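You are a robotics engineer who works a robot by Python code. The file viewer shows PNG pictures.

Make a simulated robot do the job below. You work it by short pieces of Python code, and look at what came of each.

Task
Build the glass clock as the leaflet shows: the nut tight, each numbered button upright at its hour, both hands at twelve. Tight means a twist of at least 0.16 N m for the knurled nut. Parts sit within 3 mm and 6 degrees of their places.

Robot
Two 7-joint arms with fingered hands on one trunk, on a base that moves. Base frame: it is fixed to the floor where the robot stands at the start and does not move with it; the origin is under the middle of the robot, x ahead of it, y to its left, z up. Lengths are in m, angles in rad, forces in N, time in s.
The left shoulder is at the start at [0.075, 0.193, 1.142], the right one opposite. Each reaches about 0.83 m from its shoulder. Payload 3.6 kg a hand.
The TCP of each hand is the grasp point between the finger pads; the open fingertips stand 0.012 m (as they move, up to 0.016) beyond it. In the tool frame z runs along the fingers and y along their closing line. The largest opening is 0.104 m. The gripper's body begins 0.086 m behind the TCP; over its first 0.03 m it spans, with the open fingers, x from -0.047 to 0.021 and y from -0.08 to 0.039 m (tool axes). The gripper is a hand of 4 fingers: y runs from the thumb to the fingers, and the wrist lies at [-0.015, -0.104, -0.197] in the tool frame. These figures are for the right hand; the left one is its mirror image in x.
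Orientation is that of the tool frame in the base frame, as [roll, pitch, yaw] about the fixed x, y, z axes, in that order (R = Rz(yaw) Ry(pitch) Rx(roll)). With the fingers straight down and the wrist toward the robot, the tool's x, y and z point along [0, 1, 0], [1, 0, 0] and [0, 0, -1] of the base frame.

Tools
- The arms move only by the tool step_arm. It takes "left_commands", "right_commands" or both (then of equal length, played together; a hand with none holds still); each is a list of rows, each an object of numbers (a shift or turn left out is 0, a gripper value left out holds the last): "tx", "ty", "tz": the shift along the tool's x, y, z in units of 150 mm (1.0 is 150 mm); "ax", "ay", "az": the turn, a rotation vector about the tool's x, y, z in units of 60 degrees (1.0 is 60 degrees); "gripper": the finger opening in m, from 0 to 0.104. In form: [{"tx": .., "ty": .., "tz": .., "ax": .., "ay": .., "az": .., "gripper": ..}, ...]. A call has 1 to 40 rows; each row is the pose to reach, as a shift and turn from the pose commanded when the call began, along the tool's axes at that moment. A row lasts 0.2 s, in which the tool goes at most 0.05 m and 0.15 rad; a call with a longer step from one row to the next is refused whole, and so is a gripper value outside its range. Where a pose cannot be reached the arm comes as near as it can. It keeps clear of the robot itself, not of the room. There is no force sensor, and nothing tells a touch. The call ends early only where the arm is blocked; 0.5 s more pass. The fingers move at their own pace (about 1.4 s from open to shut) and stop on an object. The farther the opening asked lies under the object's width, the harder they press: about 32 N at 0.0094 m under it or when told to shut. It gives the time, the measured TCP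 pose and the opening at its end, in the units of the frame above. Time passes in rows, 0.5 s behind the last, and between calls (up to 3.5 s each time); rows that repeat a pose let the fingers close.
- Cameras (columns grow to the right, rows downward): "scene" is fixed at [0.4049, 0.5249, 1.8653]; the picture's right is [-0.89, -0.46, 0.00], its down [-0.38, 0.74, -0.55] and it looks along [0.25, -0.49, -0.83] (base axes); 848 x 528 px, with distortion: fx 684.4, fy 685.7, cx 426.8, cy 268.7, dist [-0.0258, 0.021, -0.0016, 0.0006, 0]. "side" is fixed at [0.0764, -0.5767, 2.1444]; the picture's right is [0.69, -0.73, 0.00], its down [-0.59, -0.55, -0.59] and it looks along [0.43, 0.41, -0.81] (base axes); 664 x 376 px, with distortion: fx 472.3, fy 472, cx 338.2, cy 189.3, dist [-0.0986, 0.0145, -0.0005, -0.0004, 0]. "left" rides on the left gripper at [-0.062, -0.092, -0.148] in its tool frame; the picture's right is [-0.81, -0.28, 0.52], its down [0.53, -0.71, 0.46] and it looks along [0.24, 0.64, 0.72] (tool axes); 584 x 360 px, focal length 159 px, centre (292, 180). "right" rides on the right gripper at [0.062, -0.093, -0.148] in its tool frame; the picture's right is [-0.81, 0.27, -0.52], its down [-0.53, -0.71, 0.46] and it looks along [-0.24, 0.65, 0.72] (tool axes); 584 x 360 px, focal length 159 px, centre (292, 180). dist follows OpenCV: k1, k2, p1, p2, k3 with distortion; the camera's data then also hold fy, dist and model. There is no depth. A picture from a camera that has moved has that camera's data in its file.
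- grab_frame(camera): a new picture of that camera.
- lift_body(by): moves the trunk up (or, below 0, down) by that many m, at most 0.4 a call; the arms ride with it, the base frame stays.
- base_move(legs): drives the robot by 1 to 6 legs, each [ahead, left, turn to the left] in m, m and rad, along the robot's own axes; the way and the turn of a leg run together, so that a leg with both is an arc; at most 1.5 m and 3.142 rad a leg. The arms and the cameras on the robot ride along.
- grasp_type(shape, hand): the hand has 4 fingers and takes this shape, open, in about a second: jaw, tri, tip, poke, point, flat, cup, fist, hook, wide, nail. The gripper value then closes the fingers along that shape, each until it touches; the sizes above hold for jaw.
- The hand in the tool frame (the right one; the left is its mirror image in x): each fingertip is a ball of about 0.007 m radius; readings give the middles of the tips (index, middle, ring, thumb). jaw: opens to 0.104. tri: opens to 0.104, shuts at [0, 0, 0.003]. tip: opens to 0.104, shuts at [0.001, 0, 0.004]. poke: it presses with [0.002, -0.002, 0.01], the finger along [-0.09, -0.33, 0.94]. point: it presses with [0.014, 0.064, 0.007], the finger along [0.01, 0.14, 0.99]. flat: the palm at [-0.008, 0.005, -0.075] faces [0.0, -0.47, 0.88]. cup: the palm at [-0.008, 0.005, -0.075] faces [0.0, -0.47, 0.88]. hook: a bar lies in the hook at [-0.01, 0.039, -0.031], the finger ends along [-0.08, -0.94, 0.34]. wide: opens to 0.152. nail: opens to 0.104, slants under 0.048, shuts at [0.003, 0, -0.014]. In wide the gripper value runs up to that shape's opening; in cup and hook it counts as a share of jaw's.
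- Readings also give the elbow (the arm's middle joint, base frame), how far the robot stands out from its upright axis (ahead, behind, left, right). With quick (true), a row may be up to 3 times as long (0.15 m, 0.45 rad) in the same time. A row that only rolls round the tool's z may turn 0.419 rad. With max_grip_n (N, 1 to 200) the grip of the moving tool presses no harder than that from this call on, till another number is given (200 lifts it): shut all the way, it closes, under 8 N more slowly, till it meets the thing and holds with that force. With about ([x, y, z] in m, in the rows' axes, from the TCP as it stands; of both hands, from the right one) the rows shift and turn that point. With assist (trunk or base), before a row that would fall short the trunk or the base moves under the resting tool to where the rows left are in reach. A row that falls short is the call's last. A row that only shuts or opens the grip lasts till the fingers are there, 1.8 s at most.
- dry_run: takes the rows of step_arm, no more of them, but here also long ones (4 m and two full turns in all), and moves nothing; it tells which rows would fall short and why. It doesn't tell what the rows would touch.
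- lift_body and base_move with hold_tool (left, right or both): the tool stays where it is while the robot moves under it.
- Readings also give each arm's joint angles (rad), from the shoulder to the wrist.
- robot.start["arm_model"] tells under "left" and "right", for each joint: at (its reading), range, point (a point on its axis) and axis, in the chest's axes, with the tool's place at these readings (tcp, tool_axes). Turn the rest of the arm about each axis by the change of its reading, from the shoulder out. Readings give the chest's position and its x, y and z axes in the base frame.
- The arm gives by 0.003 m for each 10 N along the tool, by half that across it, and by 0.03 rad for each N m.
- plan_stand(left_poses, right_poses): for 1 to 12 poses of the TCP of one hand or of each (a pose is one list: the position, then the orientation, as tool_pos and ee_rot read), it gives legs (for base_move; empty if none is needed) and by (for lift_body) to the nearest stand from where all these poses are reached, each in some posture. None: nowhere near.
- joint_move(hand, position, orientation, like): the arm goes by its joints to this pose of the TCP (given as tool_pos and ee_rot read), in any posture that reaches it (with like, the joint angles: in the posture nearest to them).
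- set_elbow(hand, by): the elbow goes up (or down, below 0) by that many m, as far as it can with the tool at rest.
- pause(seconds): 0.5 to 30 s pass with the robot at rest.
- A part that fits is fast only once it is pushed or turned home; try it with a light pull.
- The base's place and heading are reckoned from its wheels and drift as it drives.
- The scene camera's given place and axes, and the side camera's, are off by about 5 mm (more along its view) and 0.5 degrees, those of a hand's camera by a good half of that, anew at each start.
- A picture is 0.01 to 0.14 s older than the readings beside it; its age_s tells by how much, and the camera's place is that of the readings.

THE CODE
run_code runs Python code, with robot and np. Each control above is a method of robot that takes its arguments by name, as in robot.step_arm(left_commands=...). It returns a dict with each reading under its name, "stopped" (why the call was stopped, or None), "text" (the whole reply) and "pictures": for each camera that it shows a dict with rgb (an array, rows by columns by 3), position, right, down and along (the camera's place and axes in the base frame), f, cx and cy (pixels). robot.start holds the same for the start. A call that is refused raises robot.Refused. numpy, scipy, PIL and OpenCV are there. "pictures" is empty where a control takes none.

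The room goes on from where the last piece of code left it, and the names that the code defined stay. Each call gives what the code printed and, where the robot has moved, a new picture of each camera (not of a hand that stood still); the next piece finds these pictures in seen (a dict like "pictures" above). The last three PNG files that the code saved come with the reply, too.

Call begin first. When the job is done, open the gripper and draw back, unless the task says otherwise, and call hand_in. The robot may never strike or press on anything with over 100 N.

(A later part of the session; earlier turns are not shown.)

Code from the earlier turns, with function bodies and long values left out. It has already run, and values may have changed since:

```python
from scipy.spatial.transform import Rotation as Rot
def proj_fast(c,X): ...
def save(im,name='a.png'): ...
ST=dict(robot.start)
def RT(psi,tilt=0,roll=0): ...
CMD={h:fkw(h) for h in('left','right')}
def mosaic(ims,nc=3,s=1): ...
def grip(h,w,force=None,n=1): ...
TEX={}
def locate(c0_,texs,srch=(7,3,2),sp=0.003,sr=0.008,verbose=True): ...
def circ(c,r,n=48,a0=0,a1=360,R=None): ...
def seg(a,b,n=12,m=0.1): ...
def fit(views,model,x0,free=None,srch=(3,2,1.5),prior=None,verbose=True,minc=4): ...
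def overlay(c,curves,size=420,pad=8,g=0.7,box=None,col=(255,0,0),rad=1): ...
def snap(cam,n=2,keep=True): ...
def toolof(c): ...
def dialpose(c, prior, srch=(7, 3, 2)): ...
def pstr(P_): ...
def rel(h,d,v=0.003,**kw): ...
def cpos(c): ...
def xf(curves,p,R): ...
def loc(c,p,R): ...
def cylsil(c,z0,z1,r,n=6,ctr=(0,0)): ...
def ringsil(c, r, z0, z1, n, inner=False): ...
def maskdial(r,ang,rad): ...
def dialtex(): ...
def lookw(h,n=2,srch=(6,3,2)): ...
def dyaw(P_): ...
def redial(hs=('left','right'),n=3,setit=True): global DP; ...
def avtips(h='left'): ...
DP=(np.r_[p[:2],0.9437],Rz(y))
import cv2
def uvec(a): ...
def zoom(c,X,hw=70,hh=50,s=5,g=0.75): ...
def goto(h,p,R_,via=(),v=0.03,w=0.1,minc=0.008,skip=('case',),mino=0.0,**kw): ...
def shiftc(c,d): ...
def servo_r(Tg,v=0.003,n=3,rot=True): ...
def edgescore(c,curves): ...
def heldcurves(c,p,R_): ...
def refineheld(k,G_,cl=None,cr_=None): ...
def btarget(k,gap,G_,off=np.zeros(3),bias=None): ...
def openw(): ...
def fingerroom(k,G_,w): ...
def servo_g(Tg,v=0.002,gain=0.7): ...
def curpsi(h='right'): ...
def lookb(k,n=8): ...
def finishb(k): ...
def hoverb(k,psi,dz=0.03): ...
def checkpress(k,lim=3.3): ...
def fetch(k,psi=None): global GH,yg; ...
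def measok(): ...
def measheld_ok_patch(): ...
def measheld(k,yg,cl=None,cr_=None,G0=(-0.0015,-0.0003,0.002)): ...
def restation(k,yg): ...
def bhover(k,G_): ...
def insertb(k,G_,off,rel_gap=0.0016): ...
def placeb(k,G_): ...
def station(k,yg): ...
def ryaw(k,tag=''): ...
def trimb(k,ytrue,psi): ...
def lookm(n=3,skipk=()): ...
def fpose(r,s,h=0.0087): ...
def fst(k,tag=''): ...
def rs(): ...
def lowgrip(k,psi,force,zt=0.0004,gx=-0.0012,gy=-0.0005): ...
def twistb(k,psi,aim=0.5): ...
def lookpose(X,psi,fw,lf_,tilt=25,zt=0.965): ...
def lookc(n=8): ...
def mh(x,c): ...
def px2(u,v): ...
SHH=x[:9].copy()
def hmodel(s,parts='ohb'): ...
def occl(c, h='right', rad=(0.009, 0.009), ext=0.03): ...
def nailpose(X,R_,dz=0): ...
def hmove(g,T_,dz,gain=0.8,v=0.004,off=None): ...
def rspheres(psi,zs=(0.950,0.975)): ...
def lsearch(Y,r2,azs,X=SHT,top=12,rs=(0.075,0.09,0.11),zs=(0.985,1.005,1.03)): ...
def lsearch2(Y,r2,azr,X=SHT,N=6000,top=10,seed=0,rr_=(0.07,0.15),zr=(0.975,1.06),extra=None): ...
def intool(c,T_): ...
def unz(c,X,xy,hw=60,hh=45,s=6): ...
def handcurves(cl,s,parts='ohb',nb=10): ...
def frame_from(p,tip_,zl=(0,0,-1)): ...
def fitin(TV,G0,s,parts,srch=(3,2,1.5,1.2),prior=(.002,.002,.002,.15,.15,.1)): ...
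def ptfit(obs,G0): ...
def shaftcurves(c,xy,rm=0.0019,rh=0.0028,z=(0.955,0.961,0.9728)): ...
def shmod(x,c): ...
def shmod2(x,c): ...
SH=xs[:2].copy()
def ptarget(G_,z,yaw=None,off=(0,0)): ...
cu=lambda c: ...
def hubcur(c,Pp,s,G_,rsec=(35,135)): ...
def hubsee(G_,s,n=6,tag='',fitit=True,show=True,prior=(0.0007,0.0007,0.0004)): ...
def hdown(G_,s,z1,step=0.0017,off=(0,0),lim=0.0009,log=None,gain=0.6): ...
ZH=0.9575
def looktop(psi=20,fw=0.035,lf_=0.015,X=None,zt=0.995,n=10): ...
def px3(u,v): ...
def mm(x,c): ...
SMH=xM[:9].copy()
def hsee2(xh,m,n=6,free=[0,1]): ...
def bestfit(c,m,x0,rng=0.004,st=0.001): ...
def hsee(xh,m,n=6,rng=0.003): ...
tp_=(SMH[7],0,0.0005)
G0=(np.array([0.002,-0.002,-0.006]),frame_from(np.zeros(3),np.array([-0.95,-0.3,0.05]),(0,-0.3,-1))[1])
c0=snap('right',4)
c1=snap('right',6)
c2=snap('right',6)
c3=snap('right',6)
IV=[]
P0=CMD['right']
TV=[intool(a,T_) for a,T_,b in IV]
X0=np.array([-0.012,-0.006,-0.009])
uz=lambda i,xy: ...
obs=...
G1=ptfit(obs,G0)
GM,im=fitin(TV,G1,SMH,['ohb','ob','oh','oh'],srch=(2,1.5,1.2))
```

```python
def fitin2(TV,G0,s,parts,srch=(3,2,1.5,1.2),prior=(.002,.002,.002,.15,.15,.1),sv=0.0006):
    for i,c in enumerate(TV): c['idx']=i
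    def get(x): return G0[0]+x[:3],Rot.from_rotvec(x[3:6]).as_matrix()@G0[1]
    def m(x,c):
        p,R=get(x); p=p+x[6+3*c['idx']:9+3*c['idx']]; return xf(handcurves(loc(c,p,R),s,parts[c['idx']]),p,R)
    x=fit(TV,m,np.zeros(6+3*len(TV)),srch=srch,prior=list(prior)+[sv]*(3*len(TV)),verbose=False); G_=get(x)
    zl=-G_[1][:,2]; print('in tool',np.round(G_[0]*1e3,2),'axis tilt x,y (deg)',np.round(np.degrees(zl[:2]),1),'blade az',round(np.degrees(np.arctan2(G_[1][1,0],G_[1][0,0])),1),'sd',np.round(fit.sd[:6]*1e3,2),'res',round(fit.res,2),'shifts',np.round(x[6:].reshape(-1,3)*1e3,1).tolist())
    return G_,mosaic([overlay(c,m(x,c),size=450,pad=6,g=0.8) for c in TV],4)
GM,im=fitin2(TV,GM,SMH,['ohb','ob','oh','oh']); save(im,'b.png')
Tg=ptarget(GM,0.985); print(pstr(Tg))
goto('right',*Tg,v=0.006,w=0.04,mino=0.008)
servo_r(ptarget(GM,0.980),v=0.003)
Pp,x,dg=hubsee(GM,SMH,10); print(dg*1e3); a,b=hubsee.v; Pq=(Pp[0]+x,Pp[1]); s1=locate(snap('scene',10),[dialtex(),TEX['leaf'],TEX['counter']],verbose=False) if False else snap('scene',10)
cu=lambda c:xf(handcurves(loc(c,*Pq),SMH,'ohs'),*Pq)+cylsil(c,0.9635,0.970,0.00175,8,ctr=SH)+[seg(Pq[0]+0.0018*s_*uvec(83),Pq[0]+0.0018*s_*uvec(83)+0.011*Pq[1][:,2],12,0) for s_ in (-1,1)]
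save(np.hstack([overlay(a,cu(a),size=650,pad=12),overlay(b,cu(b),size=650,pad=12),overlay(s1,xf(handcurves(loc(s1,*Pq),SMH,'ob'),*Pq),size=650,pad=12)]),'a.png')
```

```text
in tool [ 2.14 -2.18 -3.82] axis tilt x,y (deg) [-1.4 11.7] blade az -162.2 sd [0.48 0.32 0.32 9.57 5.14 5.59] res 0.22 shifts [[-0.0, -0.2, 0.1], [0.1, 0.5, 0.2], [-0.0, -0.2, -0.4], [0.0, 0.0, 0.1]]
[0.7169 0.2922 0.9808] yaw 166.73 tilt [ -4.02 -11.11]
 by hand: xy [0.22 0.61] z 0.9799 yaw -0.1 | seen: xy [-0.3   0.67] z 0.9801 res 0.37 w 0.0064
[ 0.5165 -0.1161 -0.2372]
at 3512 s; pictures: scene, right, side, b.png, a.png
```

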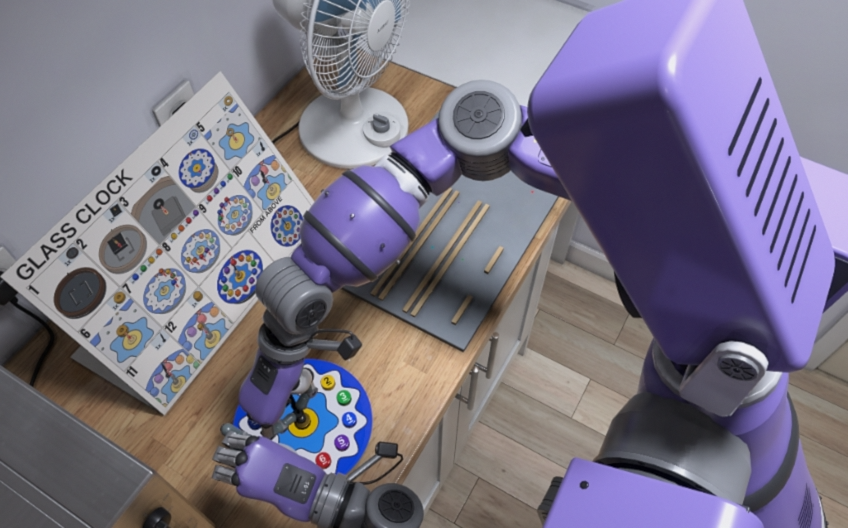

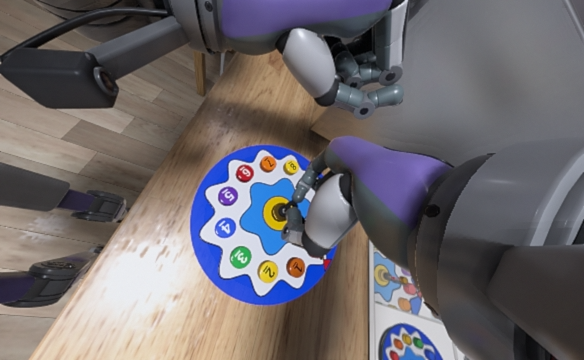

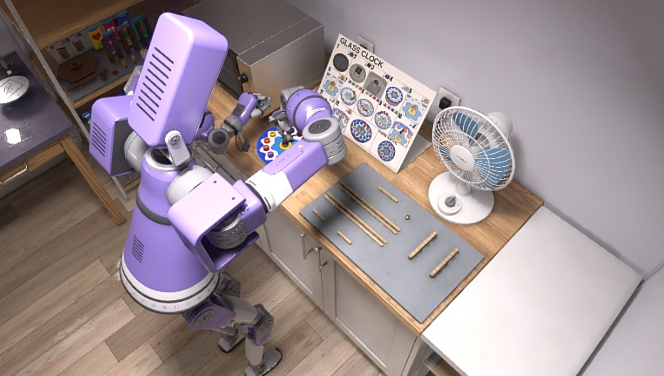

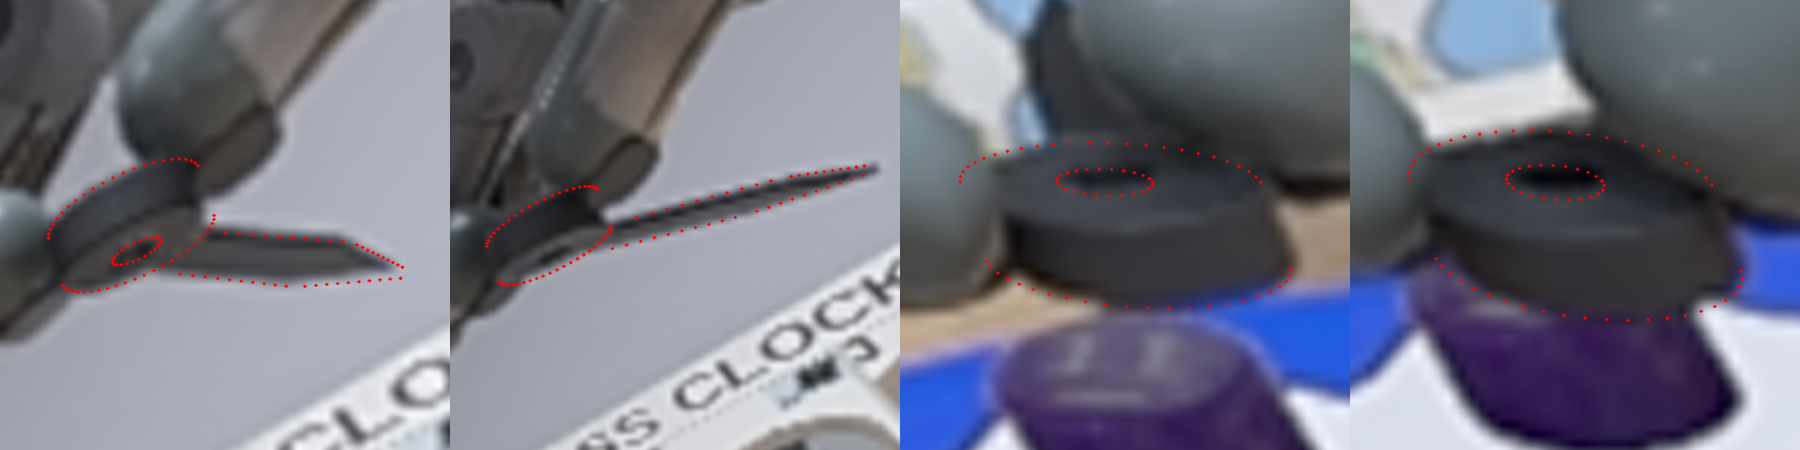

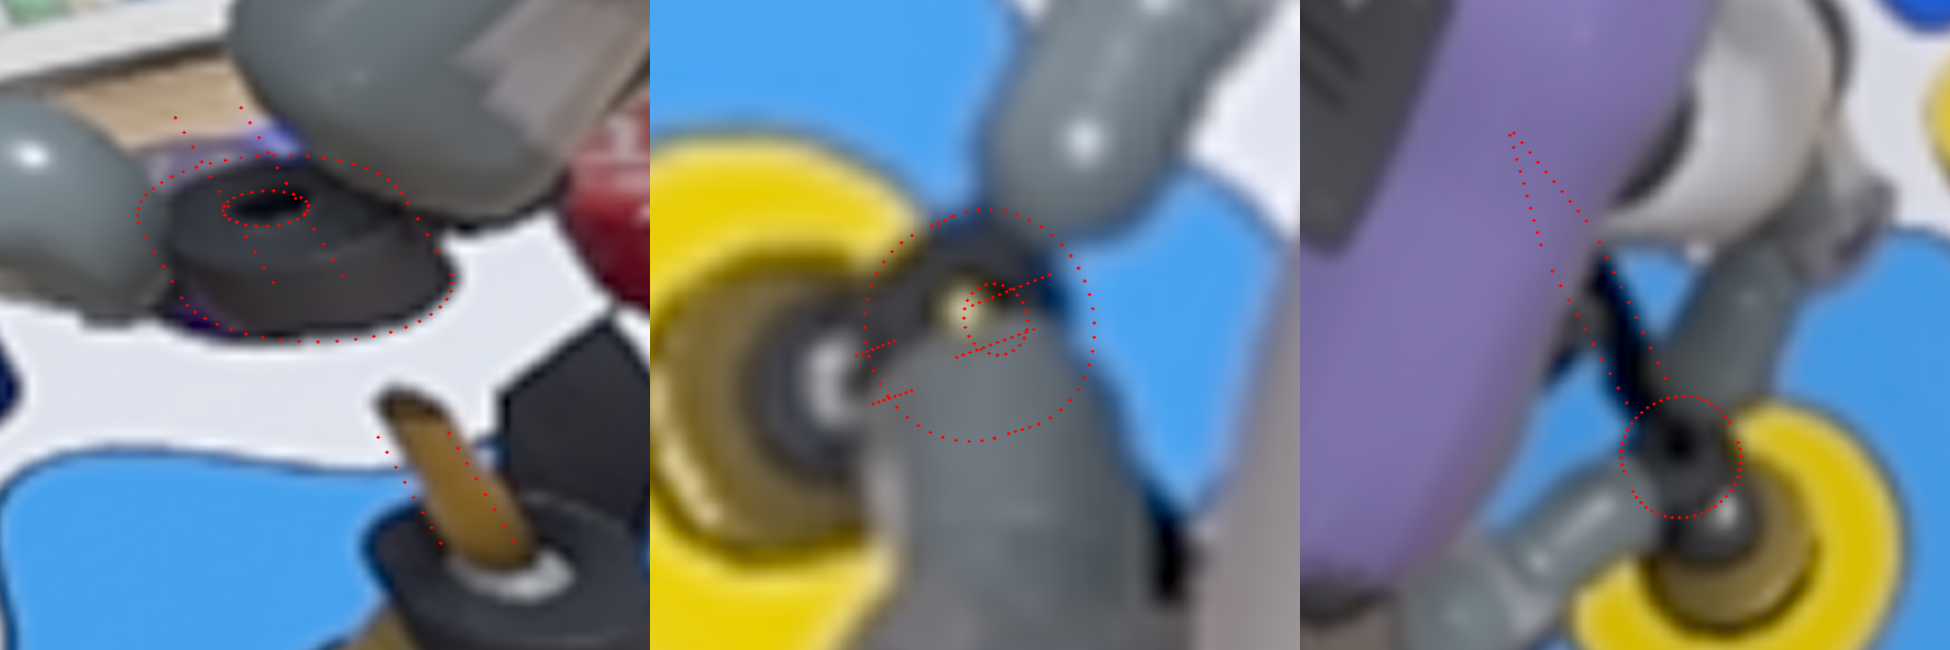

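```python
def refcur(c,xy,ztop=0.9705):
    out=cylsil(c,0.9640,ztop,0.00175,8,ctr=xy) if c['name']=='left' and ztop>0.965 else []
    p=np.r_[xy,ZH]; cl_=loc(c,p,np.eye(3)); X,T=ringsil(cl_,SHH[0],0,SHH[2],64); d=cpos(cl_)[:2]; an=(np.degrees(np.arctan2(X[:,1],X[:,0])-np.arctan2(d[1],d[0]))+180)%360-180
    k=(np.abs(an)<75)&(X[:,2]<SHH[2]/2); out.append((X[k]+p,T[k])); return out
for c_ in (a,b):
    xs=fit([c_],lambda x,c:refcur(c,x),SH,srch=(2,1.5,1.2),prior=[0.002,0.002])
xs=fit([a,b],lambda x,c:refcur(c,x),SH,srch=(2,1.5,1.2),prior=[0.002,0.002])
save(np.hstack([overlay(c_,refcur(c_,xs),size=600,pad=12) for c_ in (a,b)]),'a.png')
print(a['position'], redial(hs=('left','right'),setit=False))
```

```text
fit [0.71475, 0.29077] sd(mm) [0.12 0.09] res 0.33 n 43
fit [0.71435, 0.29129] sd(mm) [0.12 0.11] res 0.05 n 27
fit [0.71458, 0.29092] sd(mm) [0.09 0.07] res 0.24 n 64
left True [0.7142 0.2901 0.9449] yaw -30.03 tilt [ 0.51 -0.81]
right True [0.7143 0.2916 0.9426] yaw -30.64 tilt [-0.33  0.15]
[0.5853 0.3058 1.0497] (array([0.7142, 0.2908, 0.9437]), np.float64(-30.33433826886852))
at 3512 s; pictures: a.png
```

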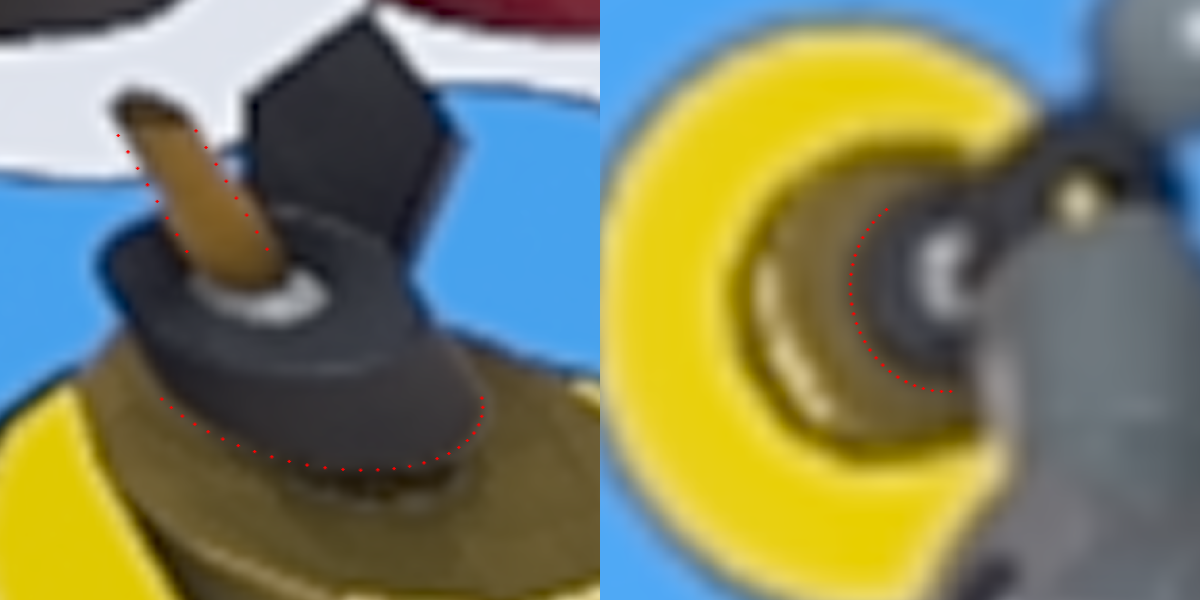

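```python
for r_ in (0.015,0.03): maskdial(r_,0,0.014)
print(pstr(DP)); 
for i in range(2): print(pstr(dialpose(snap('scene',6),DP)))
print(redial(hs=('left','right'),setit=False))
```

```text
[0.7149 0.2908 0.9437] yaw -31.18 tilt [ 0. -0.]
[0.714  0.2911 0.9458] yaw -30.94 tilt [0.06 0.12]
[0.714  0.2911 0.9458] yaw -30.94 tilt [0.06 0.12]
left True [0.7142 0.2901 0.9449] yaw -30.03 tilt [ 0.51 -0.81]
right True [0.7143 0.2916 0.9426] yaw -30.62 tilt [-0.3   0.18]
(array([0.7142, 0.2908, 0.9437]), np.float64(-30.32351095329109))
at 3512 s; pictures: none, as the robot has not moved
```

```python
SH=np.array([0.7146,0.2911])
LSH=np.zeros(3)
def lookl(n,zt):
    a=lookw('left',n); xs=fit([a],lambda x,c:refcur(c,x,zt),SH,srch=(2,1.5,1.2),prior=[0.001,0.001],verbose=False)
    return shiftc(a,np.r_[SH-xs,0]),SH-xs
def hubsee(G_,s,n=6,tag='',prior=(0.0007,0.0007,0.0004),ref=True):
    b=lookw('right',n); T_=toolof(b); Pp=(T_[0]+T_[1]@G_[0],T_[1]@G_[1])
    a,sh=lookl(n,min(0.9705,Pp[0][2]-0.0052)) if ref else (lookw('left',n),np.zeros(2))
    m=lambda x,c:hubcur(c,(Pp[0]+x,Pp[1]),s,G_)
    x=fit([a],m,np.zeros(3),srch=(2,1.5,1.2),prior=prior,verbose=False); res=fit.res
    dg=T_[1].T@x; y=np.degrees(np.arctan2(Pp[1][1,0],Pp[1][0,0]))-dyaw(DP)
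    print(tag,'by hand: xy',np.round((Pp[0][:2]-SH)*1e3,2),'z',round(Pp[0][2],4),'yaw',round(y,1),'| seen: xy',np.round((Pp[0]+x)[:2]*1e3-SH*1e3,2),'z',round(Pp[0][2]+x[2],4),'res',round(res,2),'shift',np.round(sh*1e3,1),'w',ST['right_grip_width'])
    hubsee.im=np.hstack([overlay(a,m(x,a)+refcur(a,SH),size=500,box=np.r_[proj_fast(a,np.array([Pp[0]]))[0],75]),overlay(b,m(x,b)+[circ(Pp[0]+x+[0,0,s[2]],s[1],16),circ(Pp[0]+x,s[1],16)],size=500,box=np.r_[proj_fast(b,np.array([Pp[0]]))[0],40])])
    hubsee.v=(a,b); return Pp,x,dg
servo_g(ptarget(GM,0.977),gain=0.7)
Pp,x,dg=hubsee(GM,SMH,12); print(dg*1e3); save(cv2.resize(hubsee.im,None,fx=1.5,fy=1.5,interpolation=cv2.INTER_CUBIC),'a.png')
```

```text
 by hand: xy [-0.35 -0.33] z 0.9774 yaw -0.1 | seen: xy [-0.39 -0.32] z 0.9775 res 0.14 shift [-0.2  0.4] w 0.0064
[ 0.0472 -0.0208 -0.0749]
at 3513 s; pictures: scene, side, a.png
```

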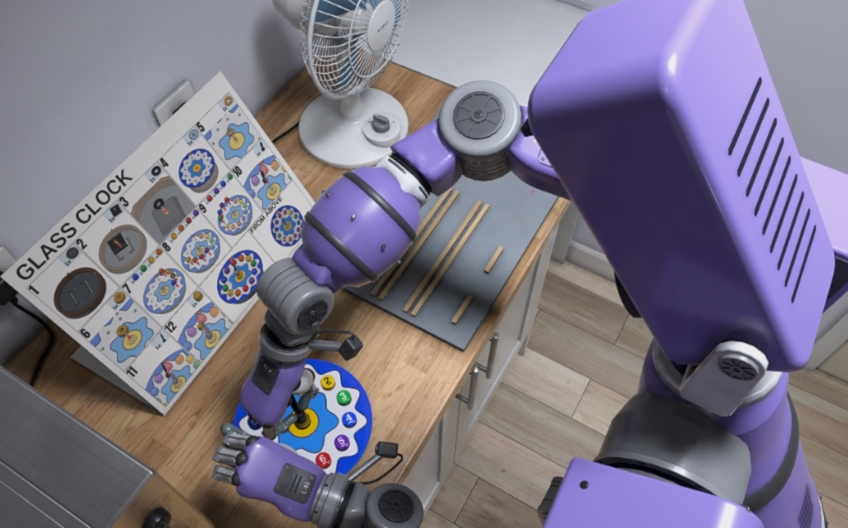

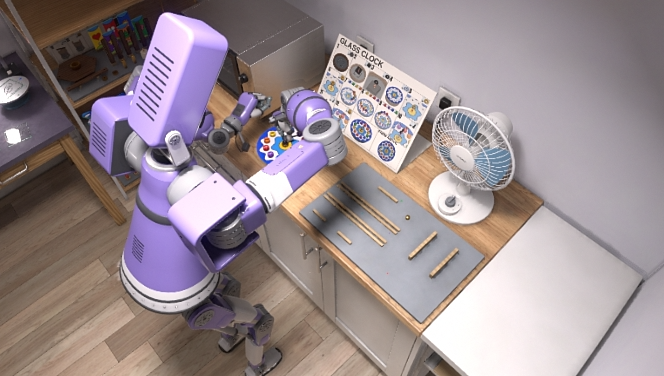

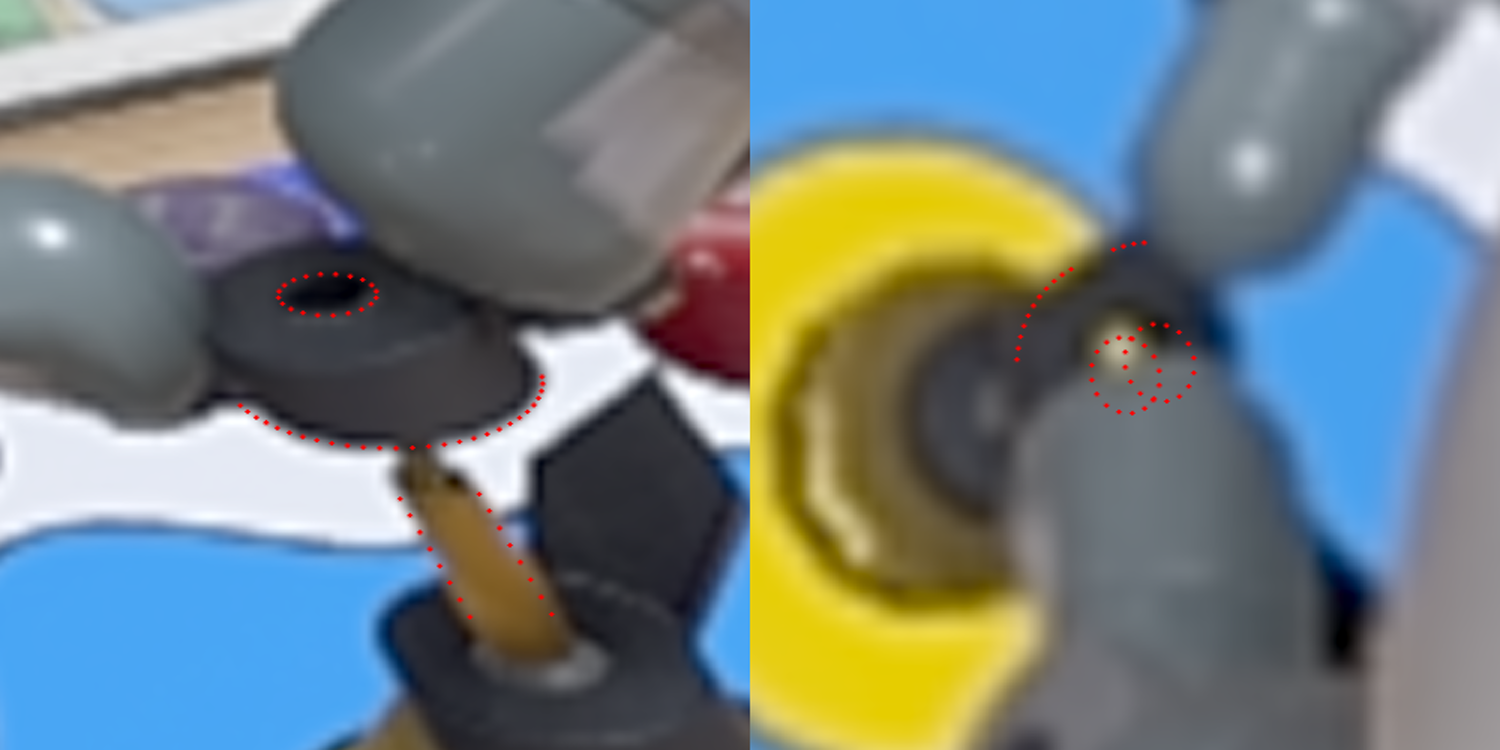

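```python
s1=snap('scene',24); Pq=(Pp[0]+x,Pp[1])
cu=xf(handcurves(loc(s1,*Pq),SMH,'ohb'),*Pq)+[circ(np.r_[SH,0.953],0.0114,40),circ(np.r_[SH,0.962],0.0069,30)]
bx=np.r_[proj_fast(s1,np.array([Pq[0]]))[0],36]
s2=snap('side',24); bx2=np.r_[proj_fast(s2,np.array([Pq[0]]))[0],30]
save(np.hstack([overlay(s1,cu,size=800,box=bx,g=0.5),overlay(s1,[],size=800,box=bx,g=0.5)]),'a.png')
```

```text
at 3513 s; pictures: a.png
```

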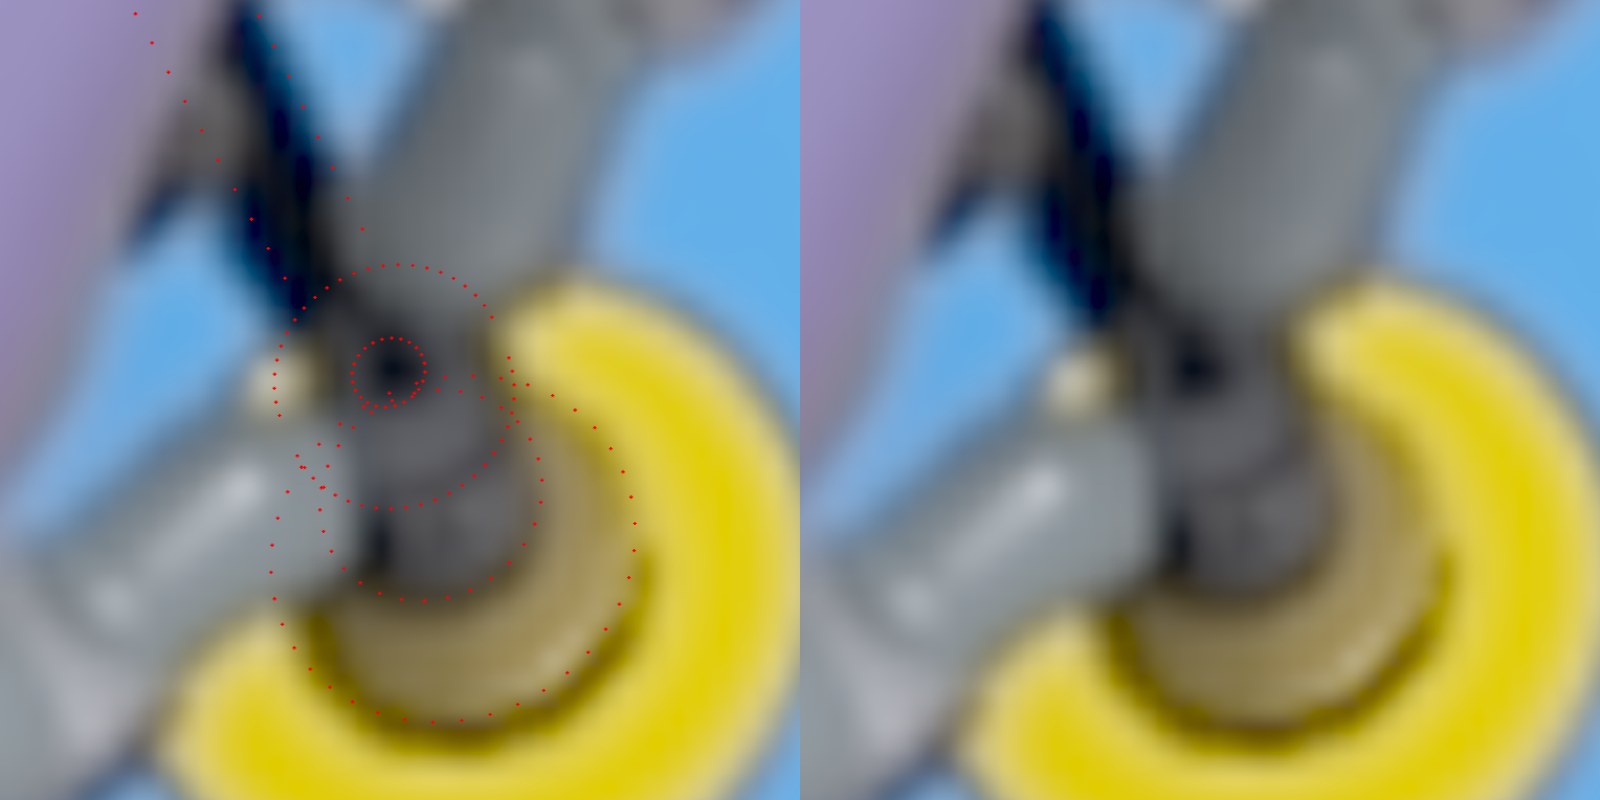

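```python
for it in range(6):
    servo_g(ptarget(GM,0.9750-0.0002*it,off=(0.0001,0)),gain=0.6)
    Pp,x,dg=hubsee(GM,SMH,3)
    if np.linalg.norm((Pp[0]+0.5*x)[:2]-SH)<0.0003: break
def hdown(G_,s,z1,step=0.0017,off=(0,0),lim=0.0009,log=None,gain=0.6,nmax=10,maxlag=0.003,emax=0.0006):
    Pp,x,dg=hubsee(G_,s,3,'start',prior=(0.0004,0.0007,0.001)); x0=x.copy(); lag0=CMD['right'][0][2]-Pp[0][2]
    for it in range(nmax):
        e=Pp[0][:2]-SH-np.array(off); dz=min(step,Pp[0][2]-z1)
        if dz<0.0003: break
        if np.linalg.norm(e)>emax: dz=min(dz,0.0003)
        rel('right',[-gain*e[0],-gain*e[1],-dz],0.0015); Pp,x,dg=hubsee(G_,s,3,'  ',prior=(0.0004,0.0007,0.001))
        lag=lag0-(CMD['right'][0][2]-Pp[0][2]); print('      lag',round(lag*1e3,1))
        if log is not None: log.append(hubsee.im[:,:500])
        if x[2]-x0[2]>lim: print('pushed up in the hand'); break
        if lag>maxlag: print('blocked'); break
    return Pp,x
lg=[]; Pp,x=hdown(GM,SMH,0.9695,log=lg,step=0.0011,lim=0.0007,gain=0.5,maxlag=0.002); save(mosaic(lg[-6:],3),'a.png')
```

```text
by hand: xy [-0.25 -0.21] z 0.9754 yaw -0.1 | seen: xy [-0.55 -0.22] z 0.9753 res 0.32 shift [-0.3  0.4] w 0.0064
 by hand: xy [-0.24 -0.26] z 0.9743 yaw -0.1 | seen: xy [-0.61 -0.28] z 0.9741 res 0.2 shift [-0.4  0.4] w 0.0064
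 by hand: xy [ 0.34 -0.05] z 0.9736 yaw -0.1 | seen: xy [ 0.06 -0.07] z 0.9735 res 0.28 shift [-0.3  0.4] w 0.0064
start by hand: xy [ 0.35 -0.05] z 0.9736 yaw -0.1 | seen: xy [ 0.3  -0.15] z 0.9734 res 0.22 shift [-0.2  0.4] w 0.0064
   by hand: xy [0.62 0.36] z 0.9733 yaw -0.1 | seen: xy [0.51 0.18] z 0.973 res 0.17 shift [-0.3  0.3] w 0.0064
      lag 0.7
   by hand: xy [0.63 0.39] z 0.9726 yaw -0.1 | seen: xy [0.59 0.26] z 0.9724 res 0.19 shift [-0.2  0.4] w 0.0064
      lag 0.4
   by hand: xy [-0.02  0.31] z 0.9725 yaw -0.1 | seen: xy [-0.1   0.25] z 0.9724 res 0.23 shift [-0.2  0.4] w 0.0064
      lag 0.6
   by hand: xy [-0.29 -0.07] z 0.9725 yaw -0.1 | seen: xy [-0.37 -0.12] z 0.9724 res 0.17 shift [-0.2  0.5] w 0.0065
      lag 1.7
   by hand: xy [-0.17 -0.  ] z 0.972 yaw -0.1 | seen: xy [-0.24 -0.02] z 0.9721 res 0.22 shift [-0.   0.4] w 0.0066
      lag 2.2
blocked
at 3516 s; pictures: scene, right, side, a.png
```

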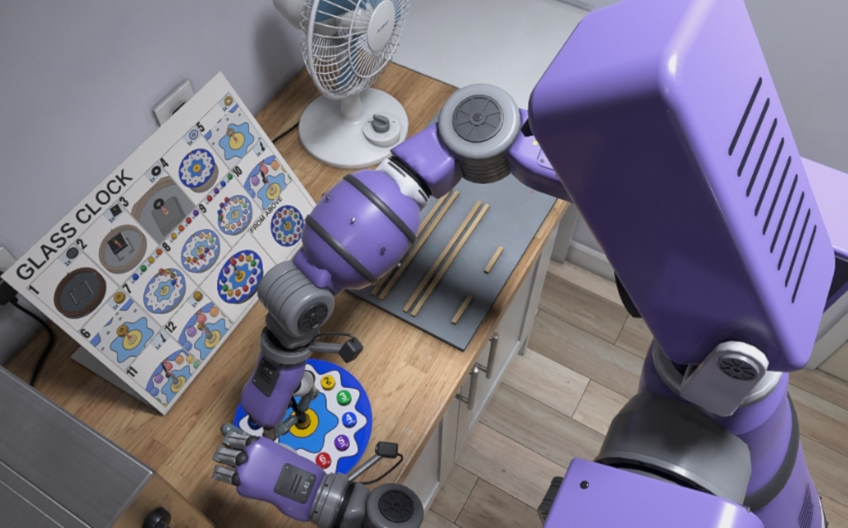

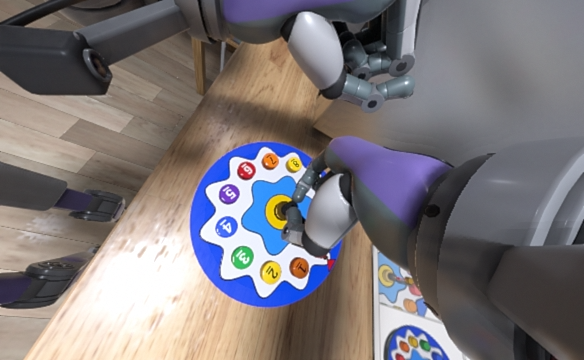

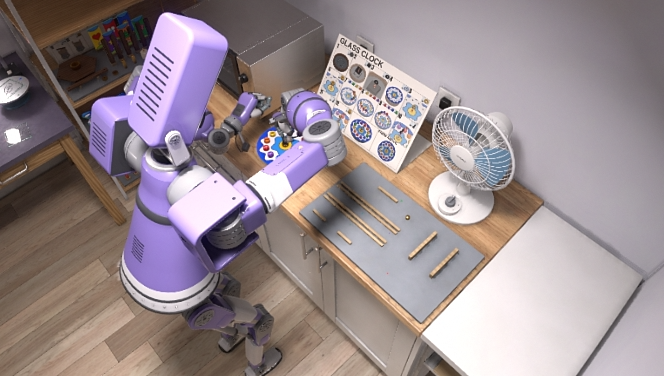

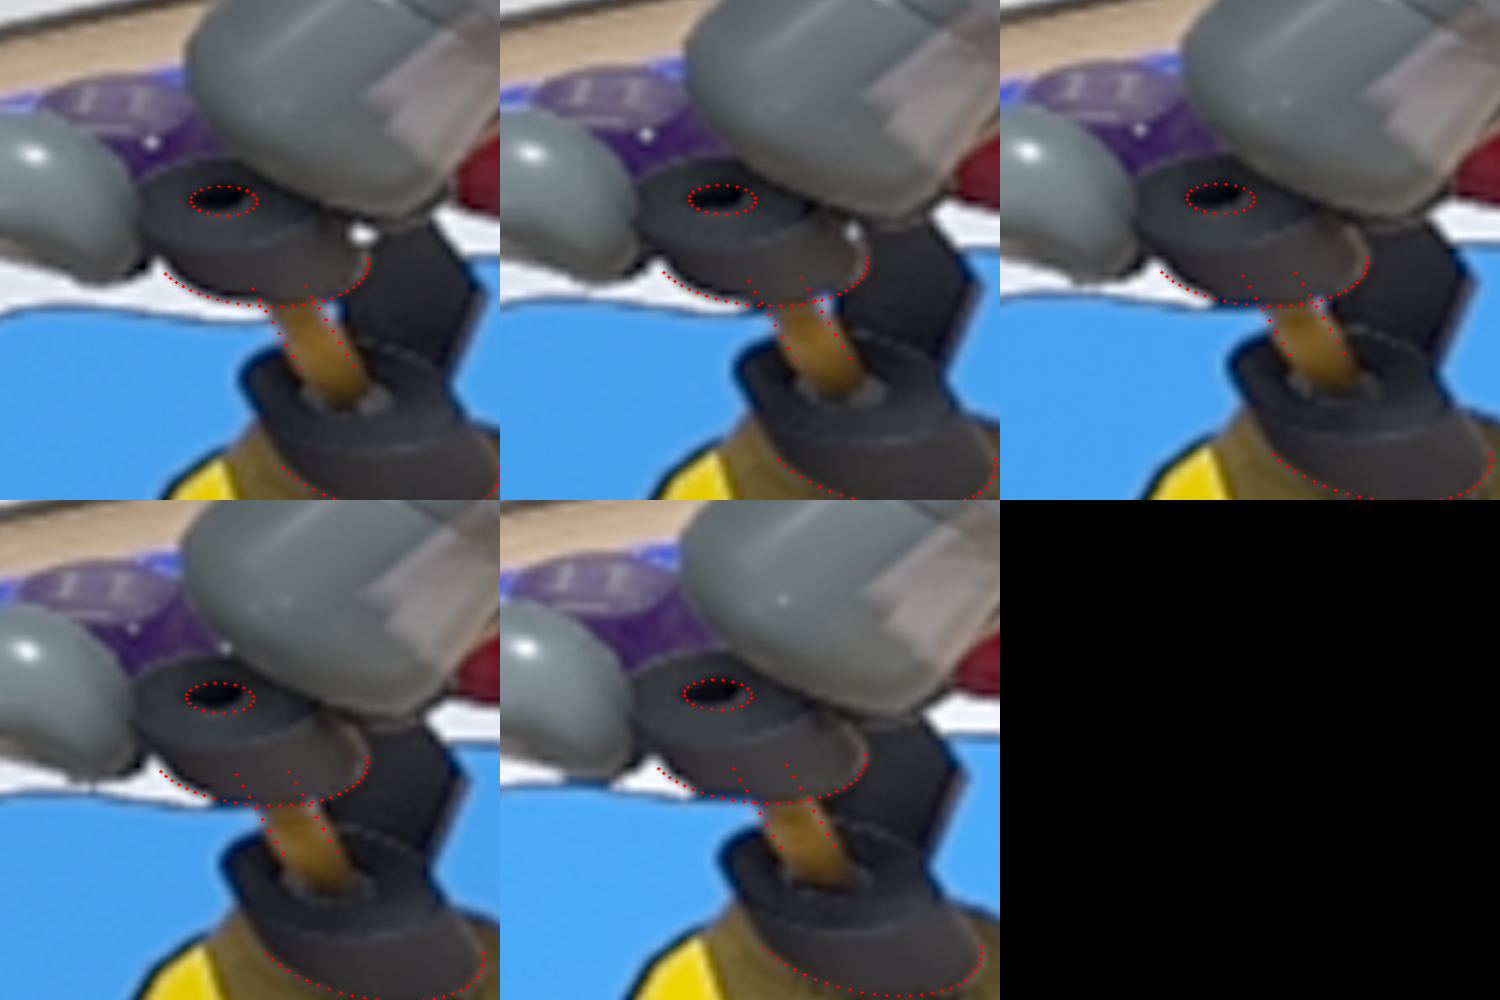

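```python
lg=[]; Pp,x=hdown(GM,SMH,0.9685,log=lg,step=0.0008,lim=0.0008,gain=0.4,maxlag=0.0024,nmax=6); save(mosaic(lg[-6:],3),'a.png')
```

```text
start by hand: xy [-0.16  0.  ] z 0.972 yaw -0.1 | seen: xy [-0.22 -0.02] z 0.9721 res 0.24 shift [0.  0.4] w 0.0066
   by hand: xy [ 0.09 -0.17] z 0.9714 yaw -0.2 | seen: xy [ 0.06 -0.01] z 0.9718 res 0.22 shift [0.  0.4] w 0.0069
      lag 0.2
   by hand: xy [ 0.21 -0.25] z 0.9704 yaw -0.2 | seen: xy [0.19 0.05] z 0.9712 res 0.23 shift [0.1 0.3] w 0.0069
      lag -0.0
   by hand: xy [ 0.17 -0.49] z 0.9676 yaw -0.1 | seen: xy [ 0.19 -0.61] z 0.9677 res 0.4 shift [0.4 0.6] w 0.0069
      lag -2.0
at 3518 s; pictures: scene, right, side, a.png
```

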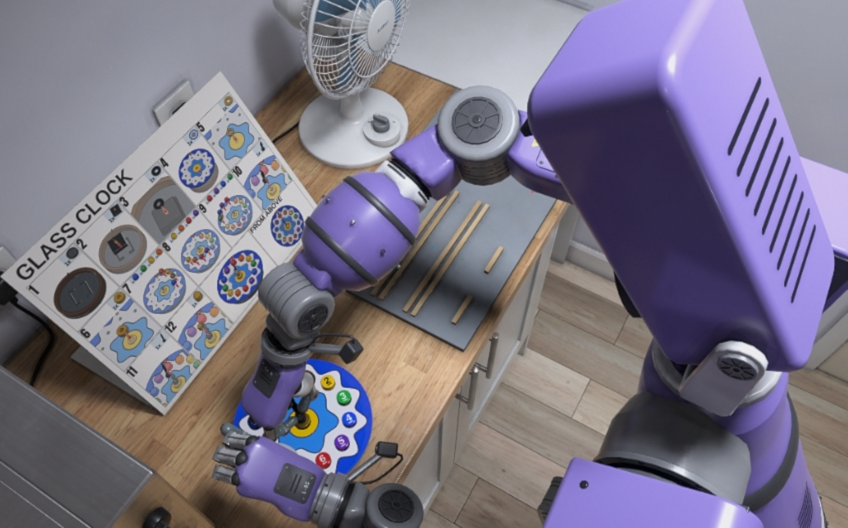

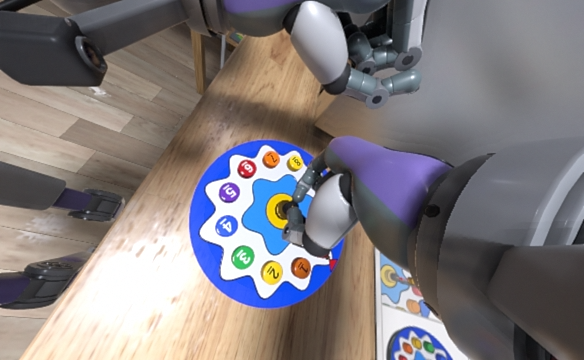

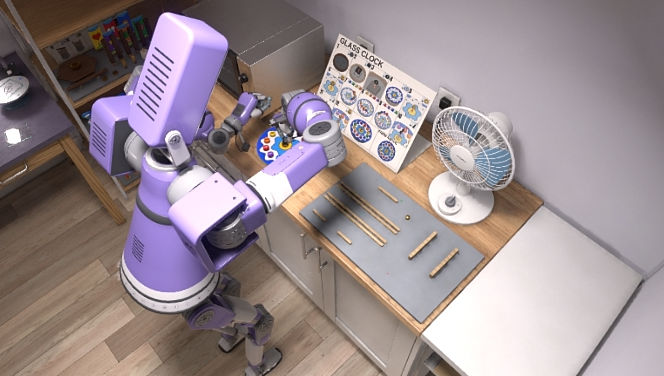

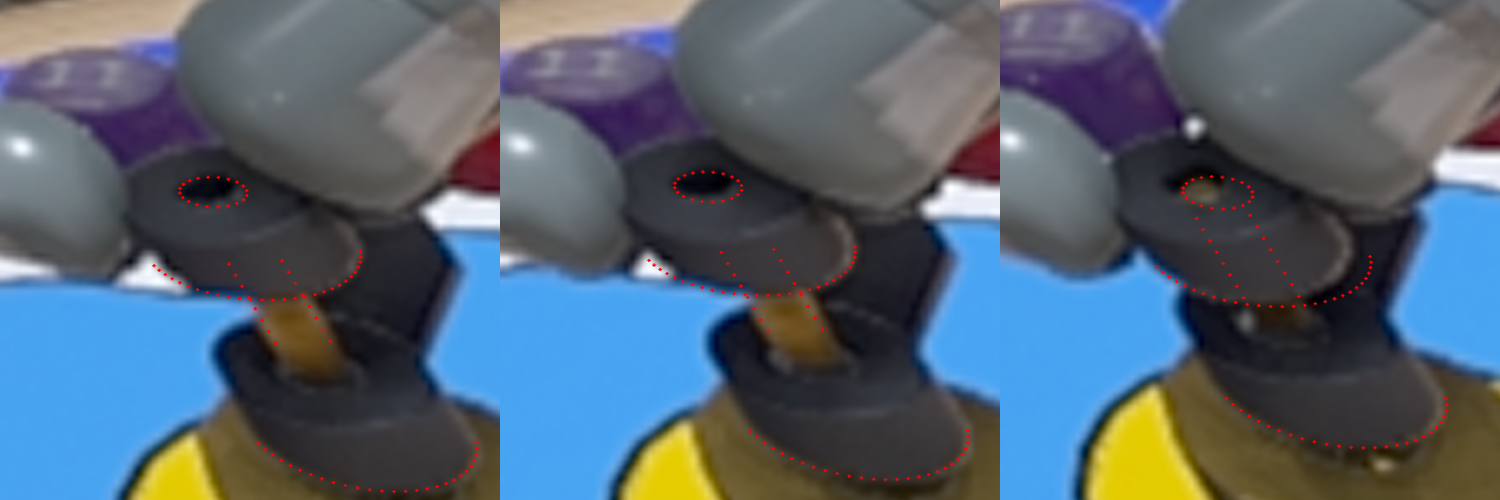

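```python
lg=[]; lag0=CMD['right'][0][2]-Pp[0][2]
for it in range(12):
    e=Pp[0][:2]-SH-[0.0001,-0.0001]; rel('right',[-0.3*e[0],-0.3*e[1],-0.0011],0.0015)
    Pp,x,dg=hubsee(GM,SMH,3,'  ',prior=(0.0004,0.0007,0.001),ref=False); lag=lag0-(CMD['right'][0][2]-Pp[0][2]); print('      lag',round(lag*1e3,1))
    a=hubsee.v[0]; lg.append(overlay(a,[],size=450,box=np.r_[proj_fast(a,np.array([np.r_[SH,0.965]]))[0],70],g=0.55))
    if lag>0.0045: break
save(mosaic(lg[-8:],4),'a.png')
```

```text
by hand: xy [-0.04 -0.63] z 0.9676 yaw -0.1 | seen: xy [-0.   -0.36] z 0.9682 res 0.31 shift [0. 0.] w 0.0069
      lag 1.1
   by hand: xy [-0.13 -0.54] z 0.9658 yaw -0.1 | seen: xy [-0.08 -0.11] z 0.9664 res 0.17 shift [0. 0.] w 0.0068
      lag 0.4
   by hand: xy [-0.14 -0.39] z 0.9648 yaw -0.1 | seen: xy [-0.12 -0.25] z 0.9654 res 0.21 shift [0. 0.] w 0.0065
      lag 0.5
   by hand: xy [-0.08 -0.42] z 0.9638 yaw -0.1 | seen: xy [ 0.03 -0.29] z 0.9647 res 0.23 shift [0. 0.] w 0.0065
      lag 0.6
   by hand: xy [-0.01 -0.45] z 0.9628 yaw -0.1 | seen: xy [-0.03 -0.55] z 0.9623 res 0.11 shift [0. 0.] w 0.0065
      lag 0.7
   by hand: xy [ 0.06 -0.47] z 0.9618 yaw -0.1 | seen: xy [ 0.1  -0.67] z 0.9622 res 0.27 shift [0. 0.] w 0.0065
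      lag 0.8
   by hand: xy [ 0.05 -0.34] z 0.9613 yaw -0.1 | seen: xy [ 0.12 -0.41] z 0.9616 res 0.19 shift [0. 0.] w 0.0066
      lag 1.4
   by hand: xy [ 0.27 -0.1 ] z 0.9615 yaw -0.1 | seen: xy [ 0.34 -0.19] z 0.9621 res 0.48 shift [0. 0.] w 0.0067
      lag 2.7
   by hand: xy [ 0.29 -0.13] z 0.9613 yaw -0.1 | seen: xy [ 0.39 -0.35] z 0.9621 res 0.33 shift [0. 0.] w 0.0072
      lag 3.6
   by hand: xy [ 0.31 -0.13] z 0.9611 yaw -0.2 | seen: xy [0.47 0.06] z 0.9619 res 0.3 shift [0. 0.] w 0.0076
      lag 4.5
   by hand: xy [ 0.68 -0.31] z 0.9608 yaw -0.1 | seen: xy [ 0.76 -0.33] z 0.9612 res 0.44 shift [0. 0.] w 0.0079
      lag 5.3
at 3522 s; pictures: scene, right, side, a.png
```

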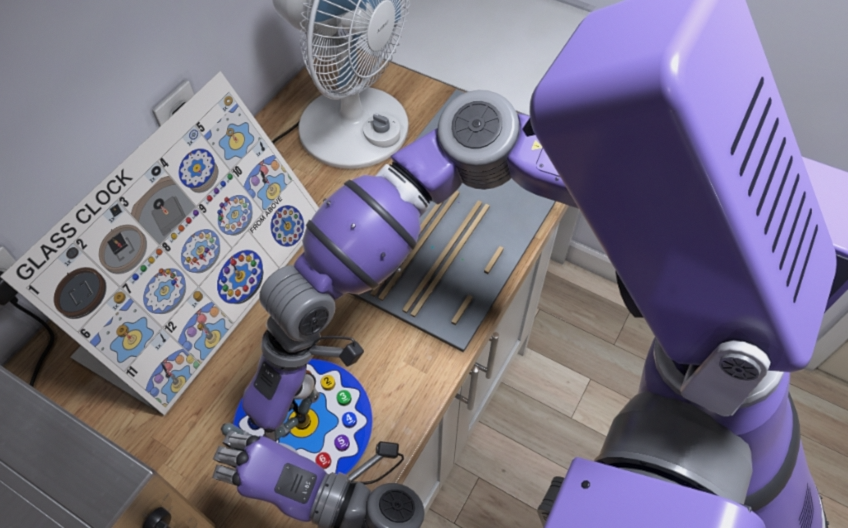

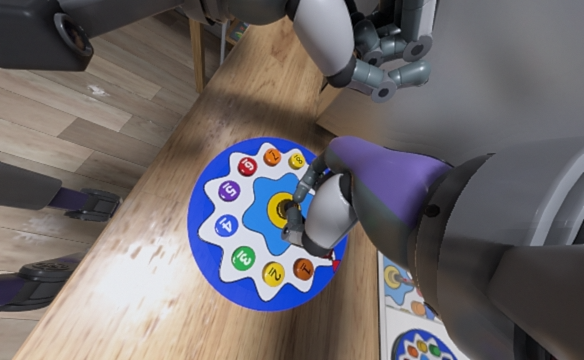

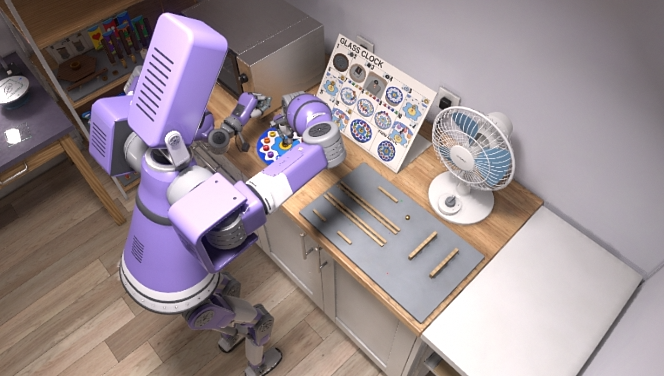

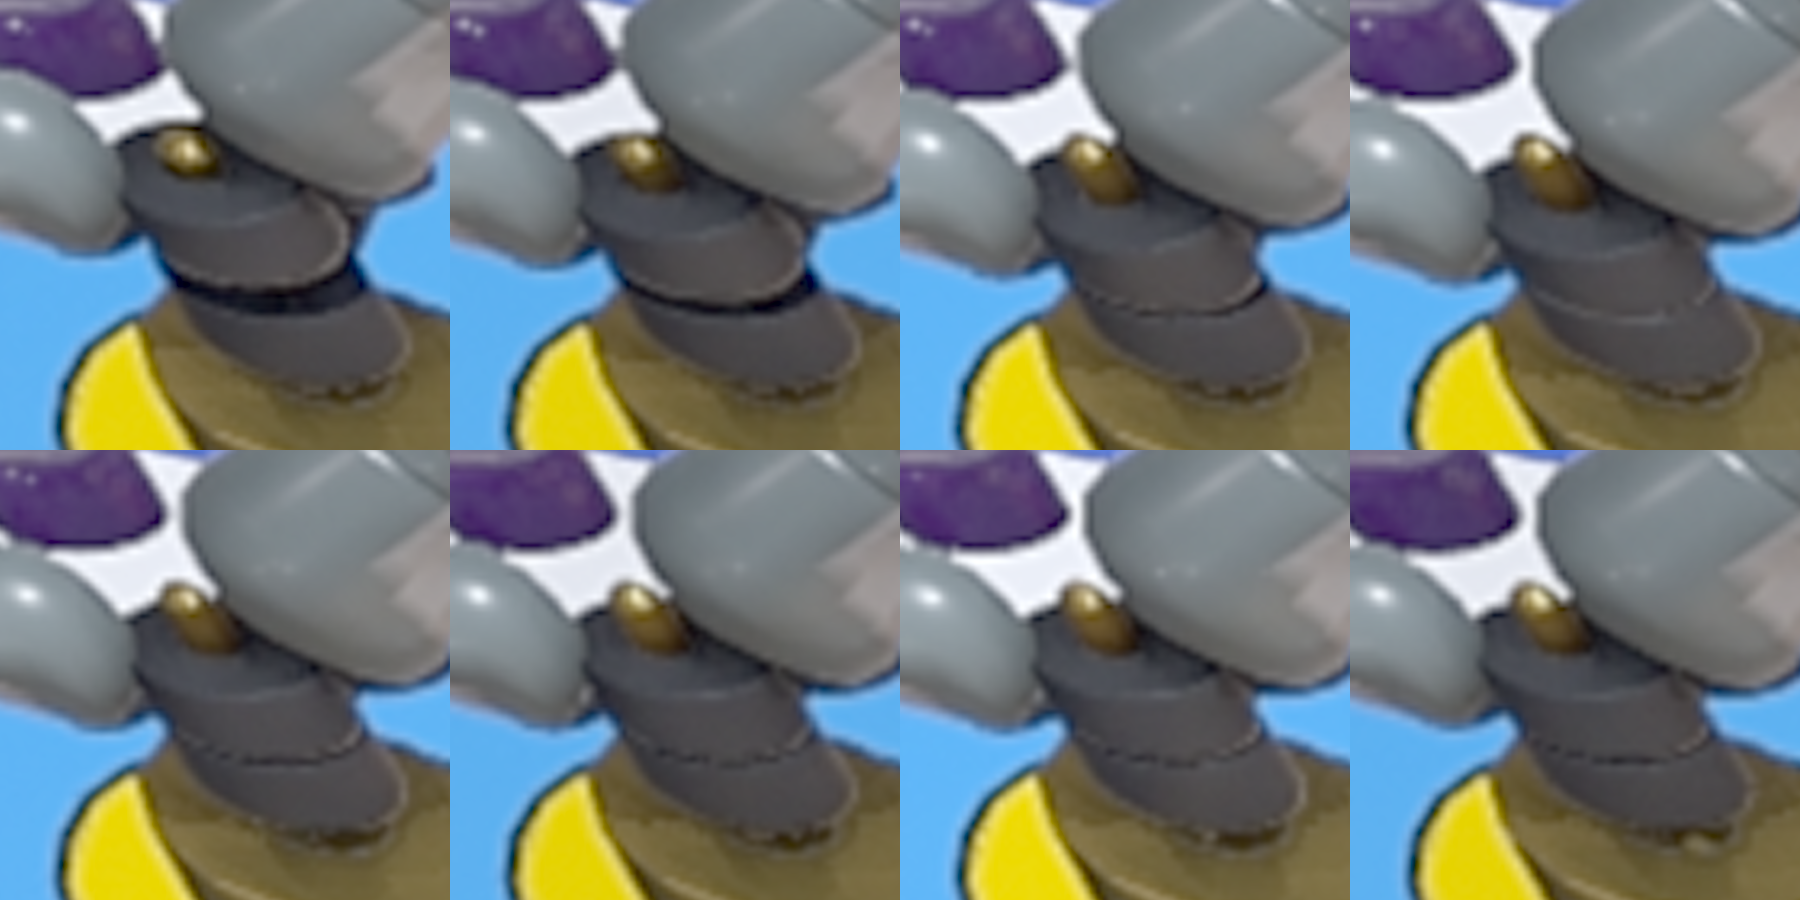

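```python
lg=[]
for dz in (0.003,0.002,0.001,0.001,0.001,0.001):
    rel('right',[0,0,dz],0.0015); Pp,x,dg=hubsee(GM,SMH,4,'up',prior=(0.0004,0.0005,0.002),ref=False); a=hubsee.v[0]
    lg.append(overlay(a,[],size=450,box=np.r_[proj_fast(a,np.array([np.r_[SH,0.965]]))[0],70],g=0.55)); print(round((lag0-(CMD['right'][0][2]-Pp[0][2]))*1e3,1))
    if Pp[0][2]>0.9625: break
save(mosaic(lg,3),'a.png')
```

```text
up by hand: xy [ 0.78 -0.26] z 0.9608 yaw -0.1 | seen: xy [ 0.84 -0.23] z 0.9619 res 0.42 shift [0. 0.] w 0.0075
2.4
up by hand: xy [ 0.66 -0.07] z 0.9613 yaw -0.1 | seen: xy [ 0.69 -0.33] z 0.9619 res 0.53 shift [0. 0.] w 0.0067
0.9
up by hand: xy [ 0.64 -0.12] z 0.9615 yaw -0.1 | seen: xy [ 0.65 -0.19] z 0.962 res 0.47 shift [0. 0.] w 0.0065
-0.0
up by hand: xy [ 0.28 -0.08] z 0.9619 yaw -0.1 | seen: xy [ 0.3  -0.32] z 0.9622 res 0.47 shift [0. 0.] w 0.0061
-0.6
up by hand: xy [0.1  0.03] z 0.963 yaw -0.1 | seen: xy [ 0.06 -0.29] z 0.9627 res 0.46 shift [0. 0.] w 0.006
-0.5
at 3525 s; pictures: scene, side, a.png
```

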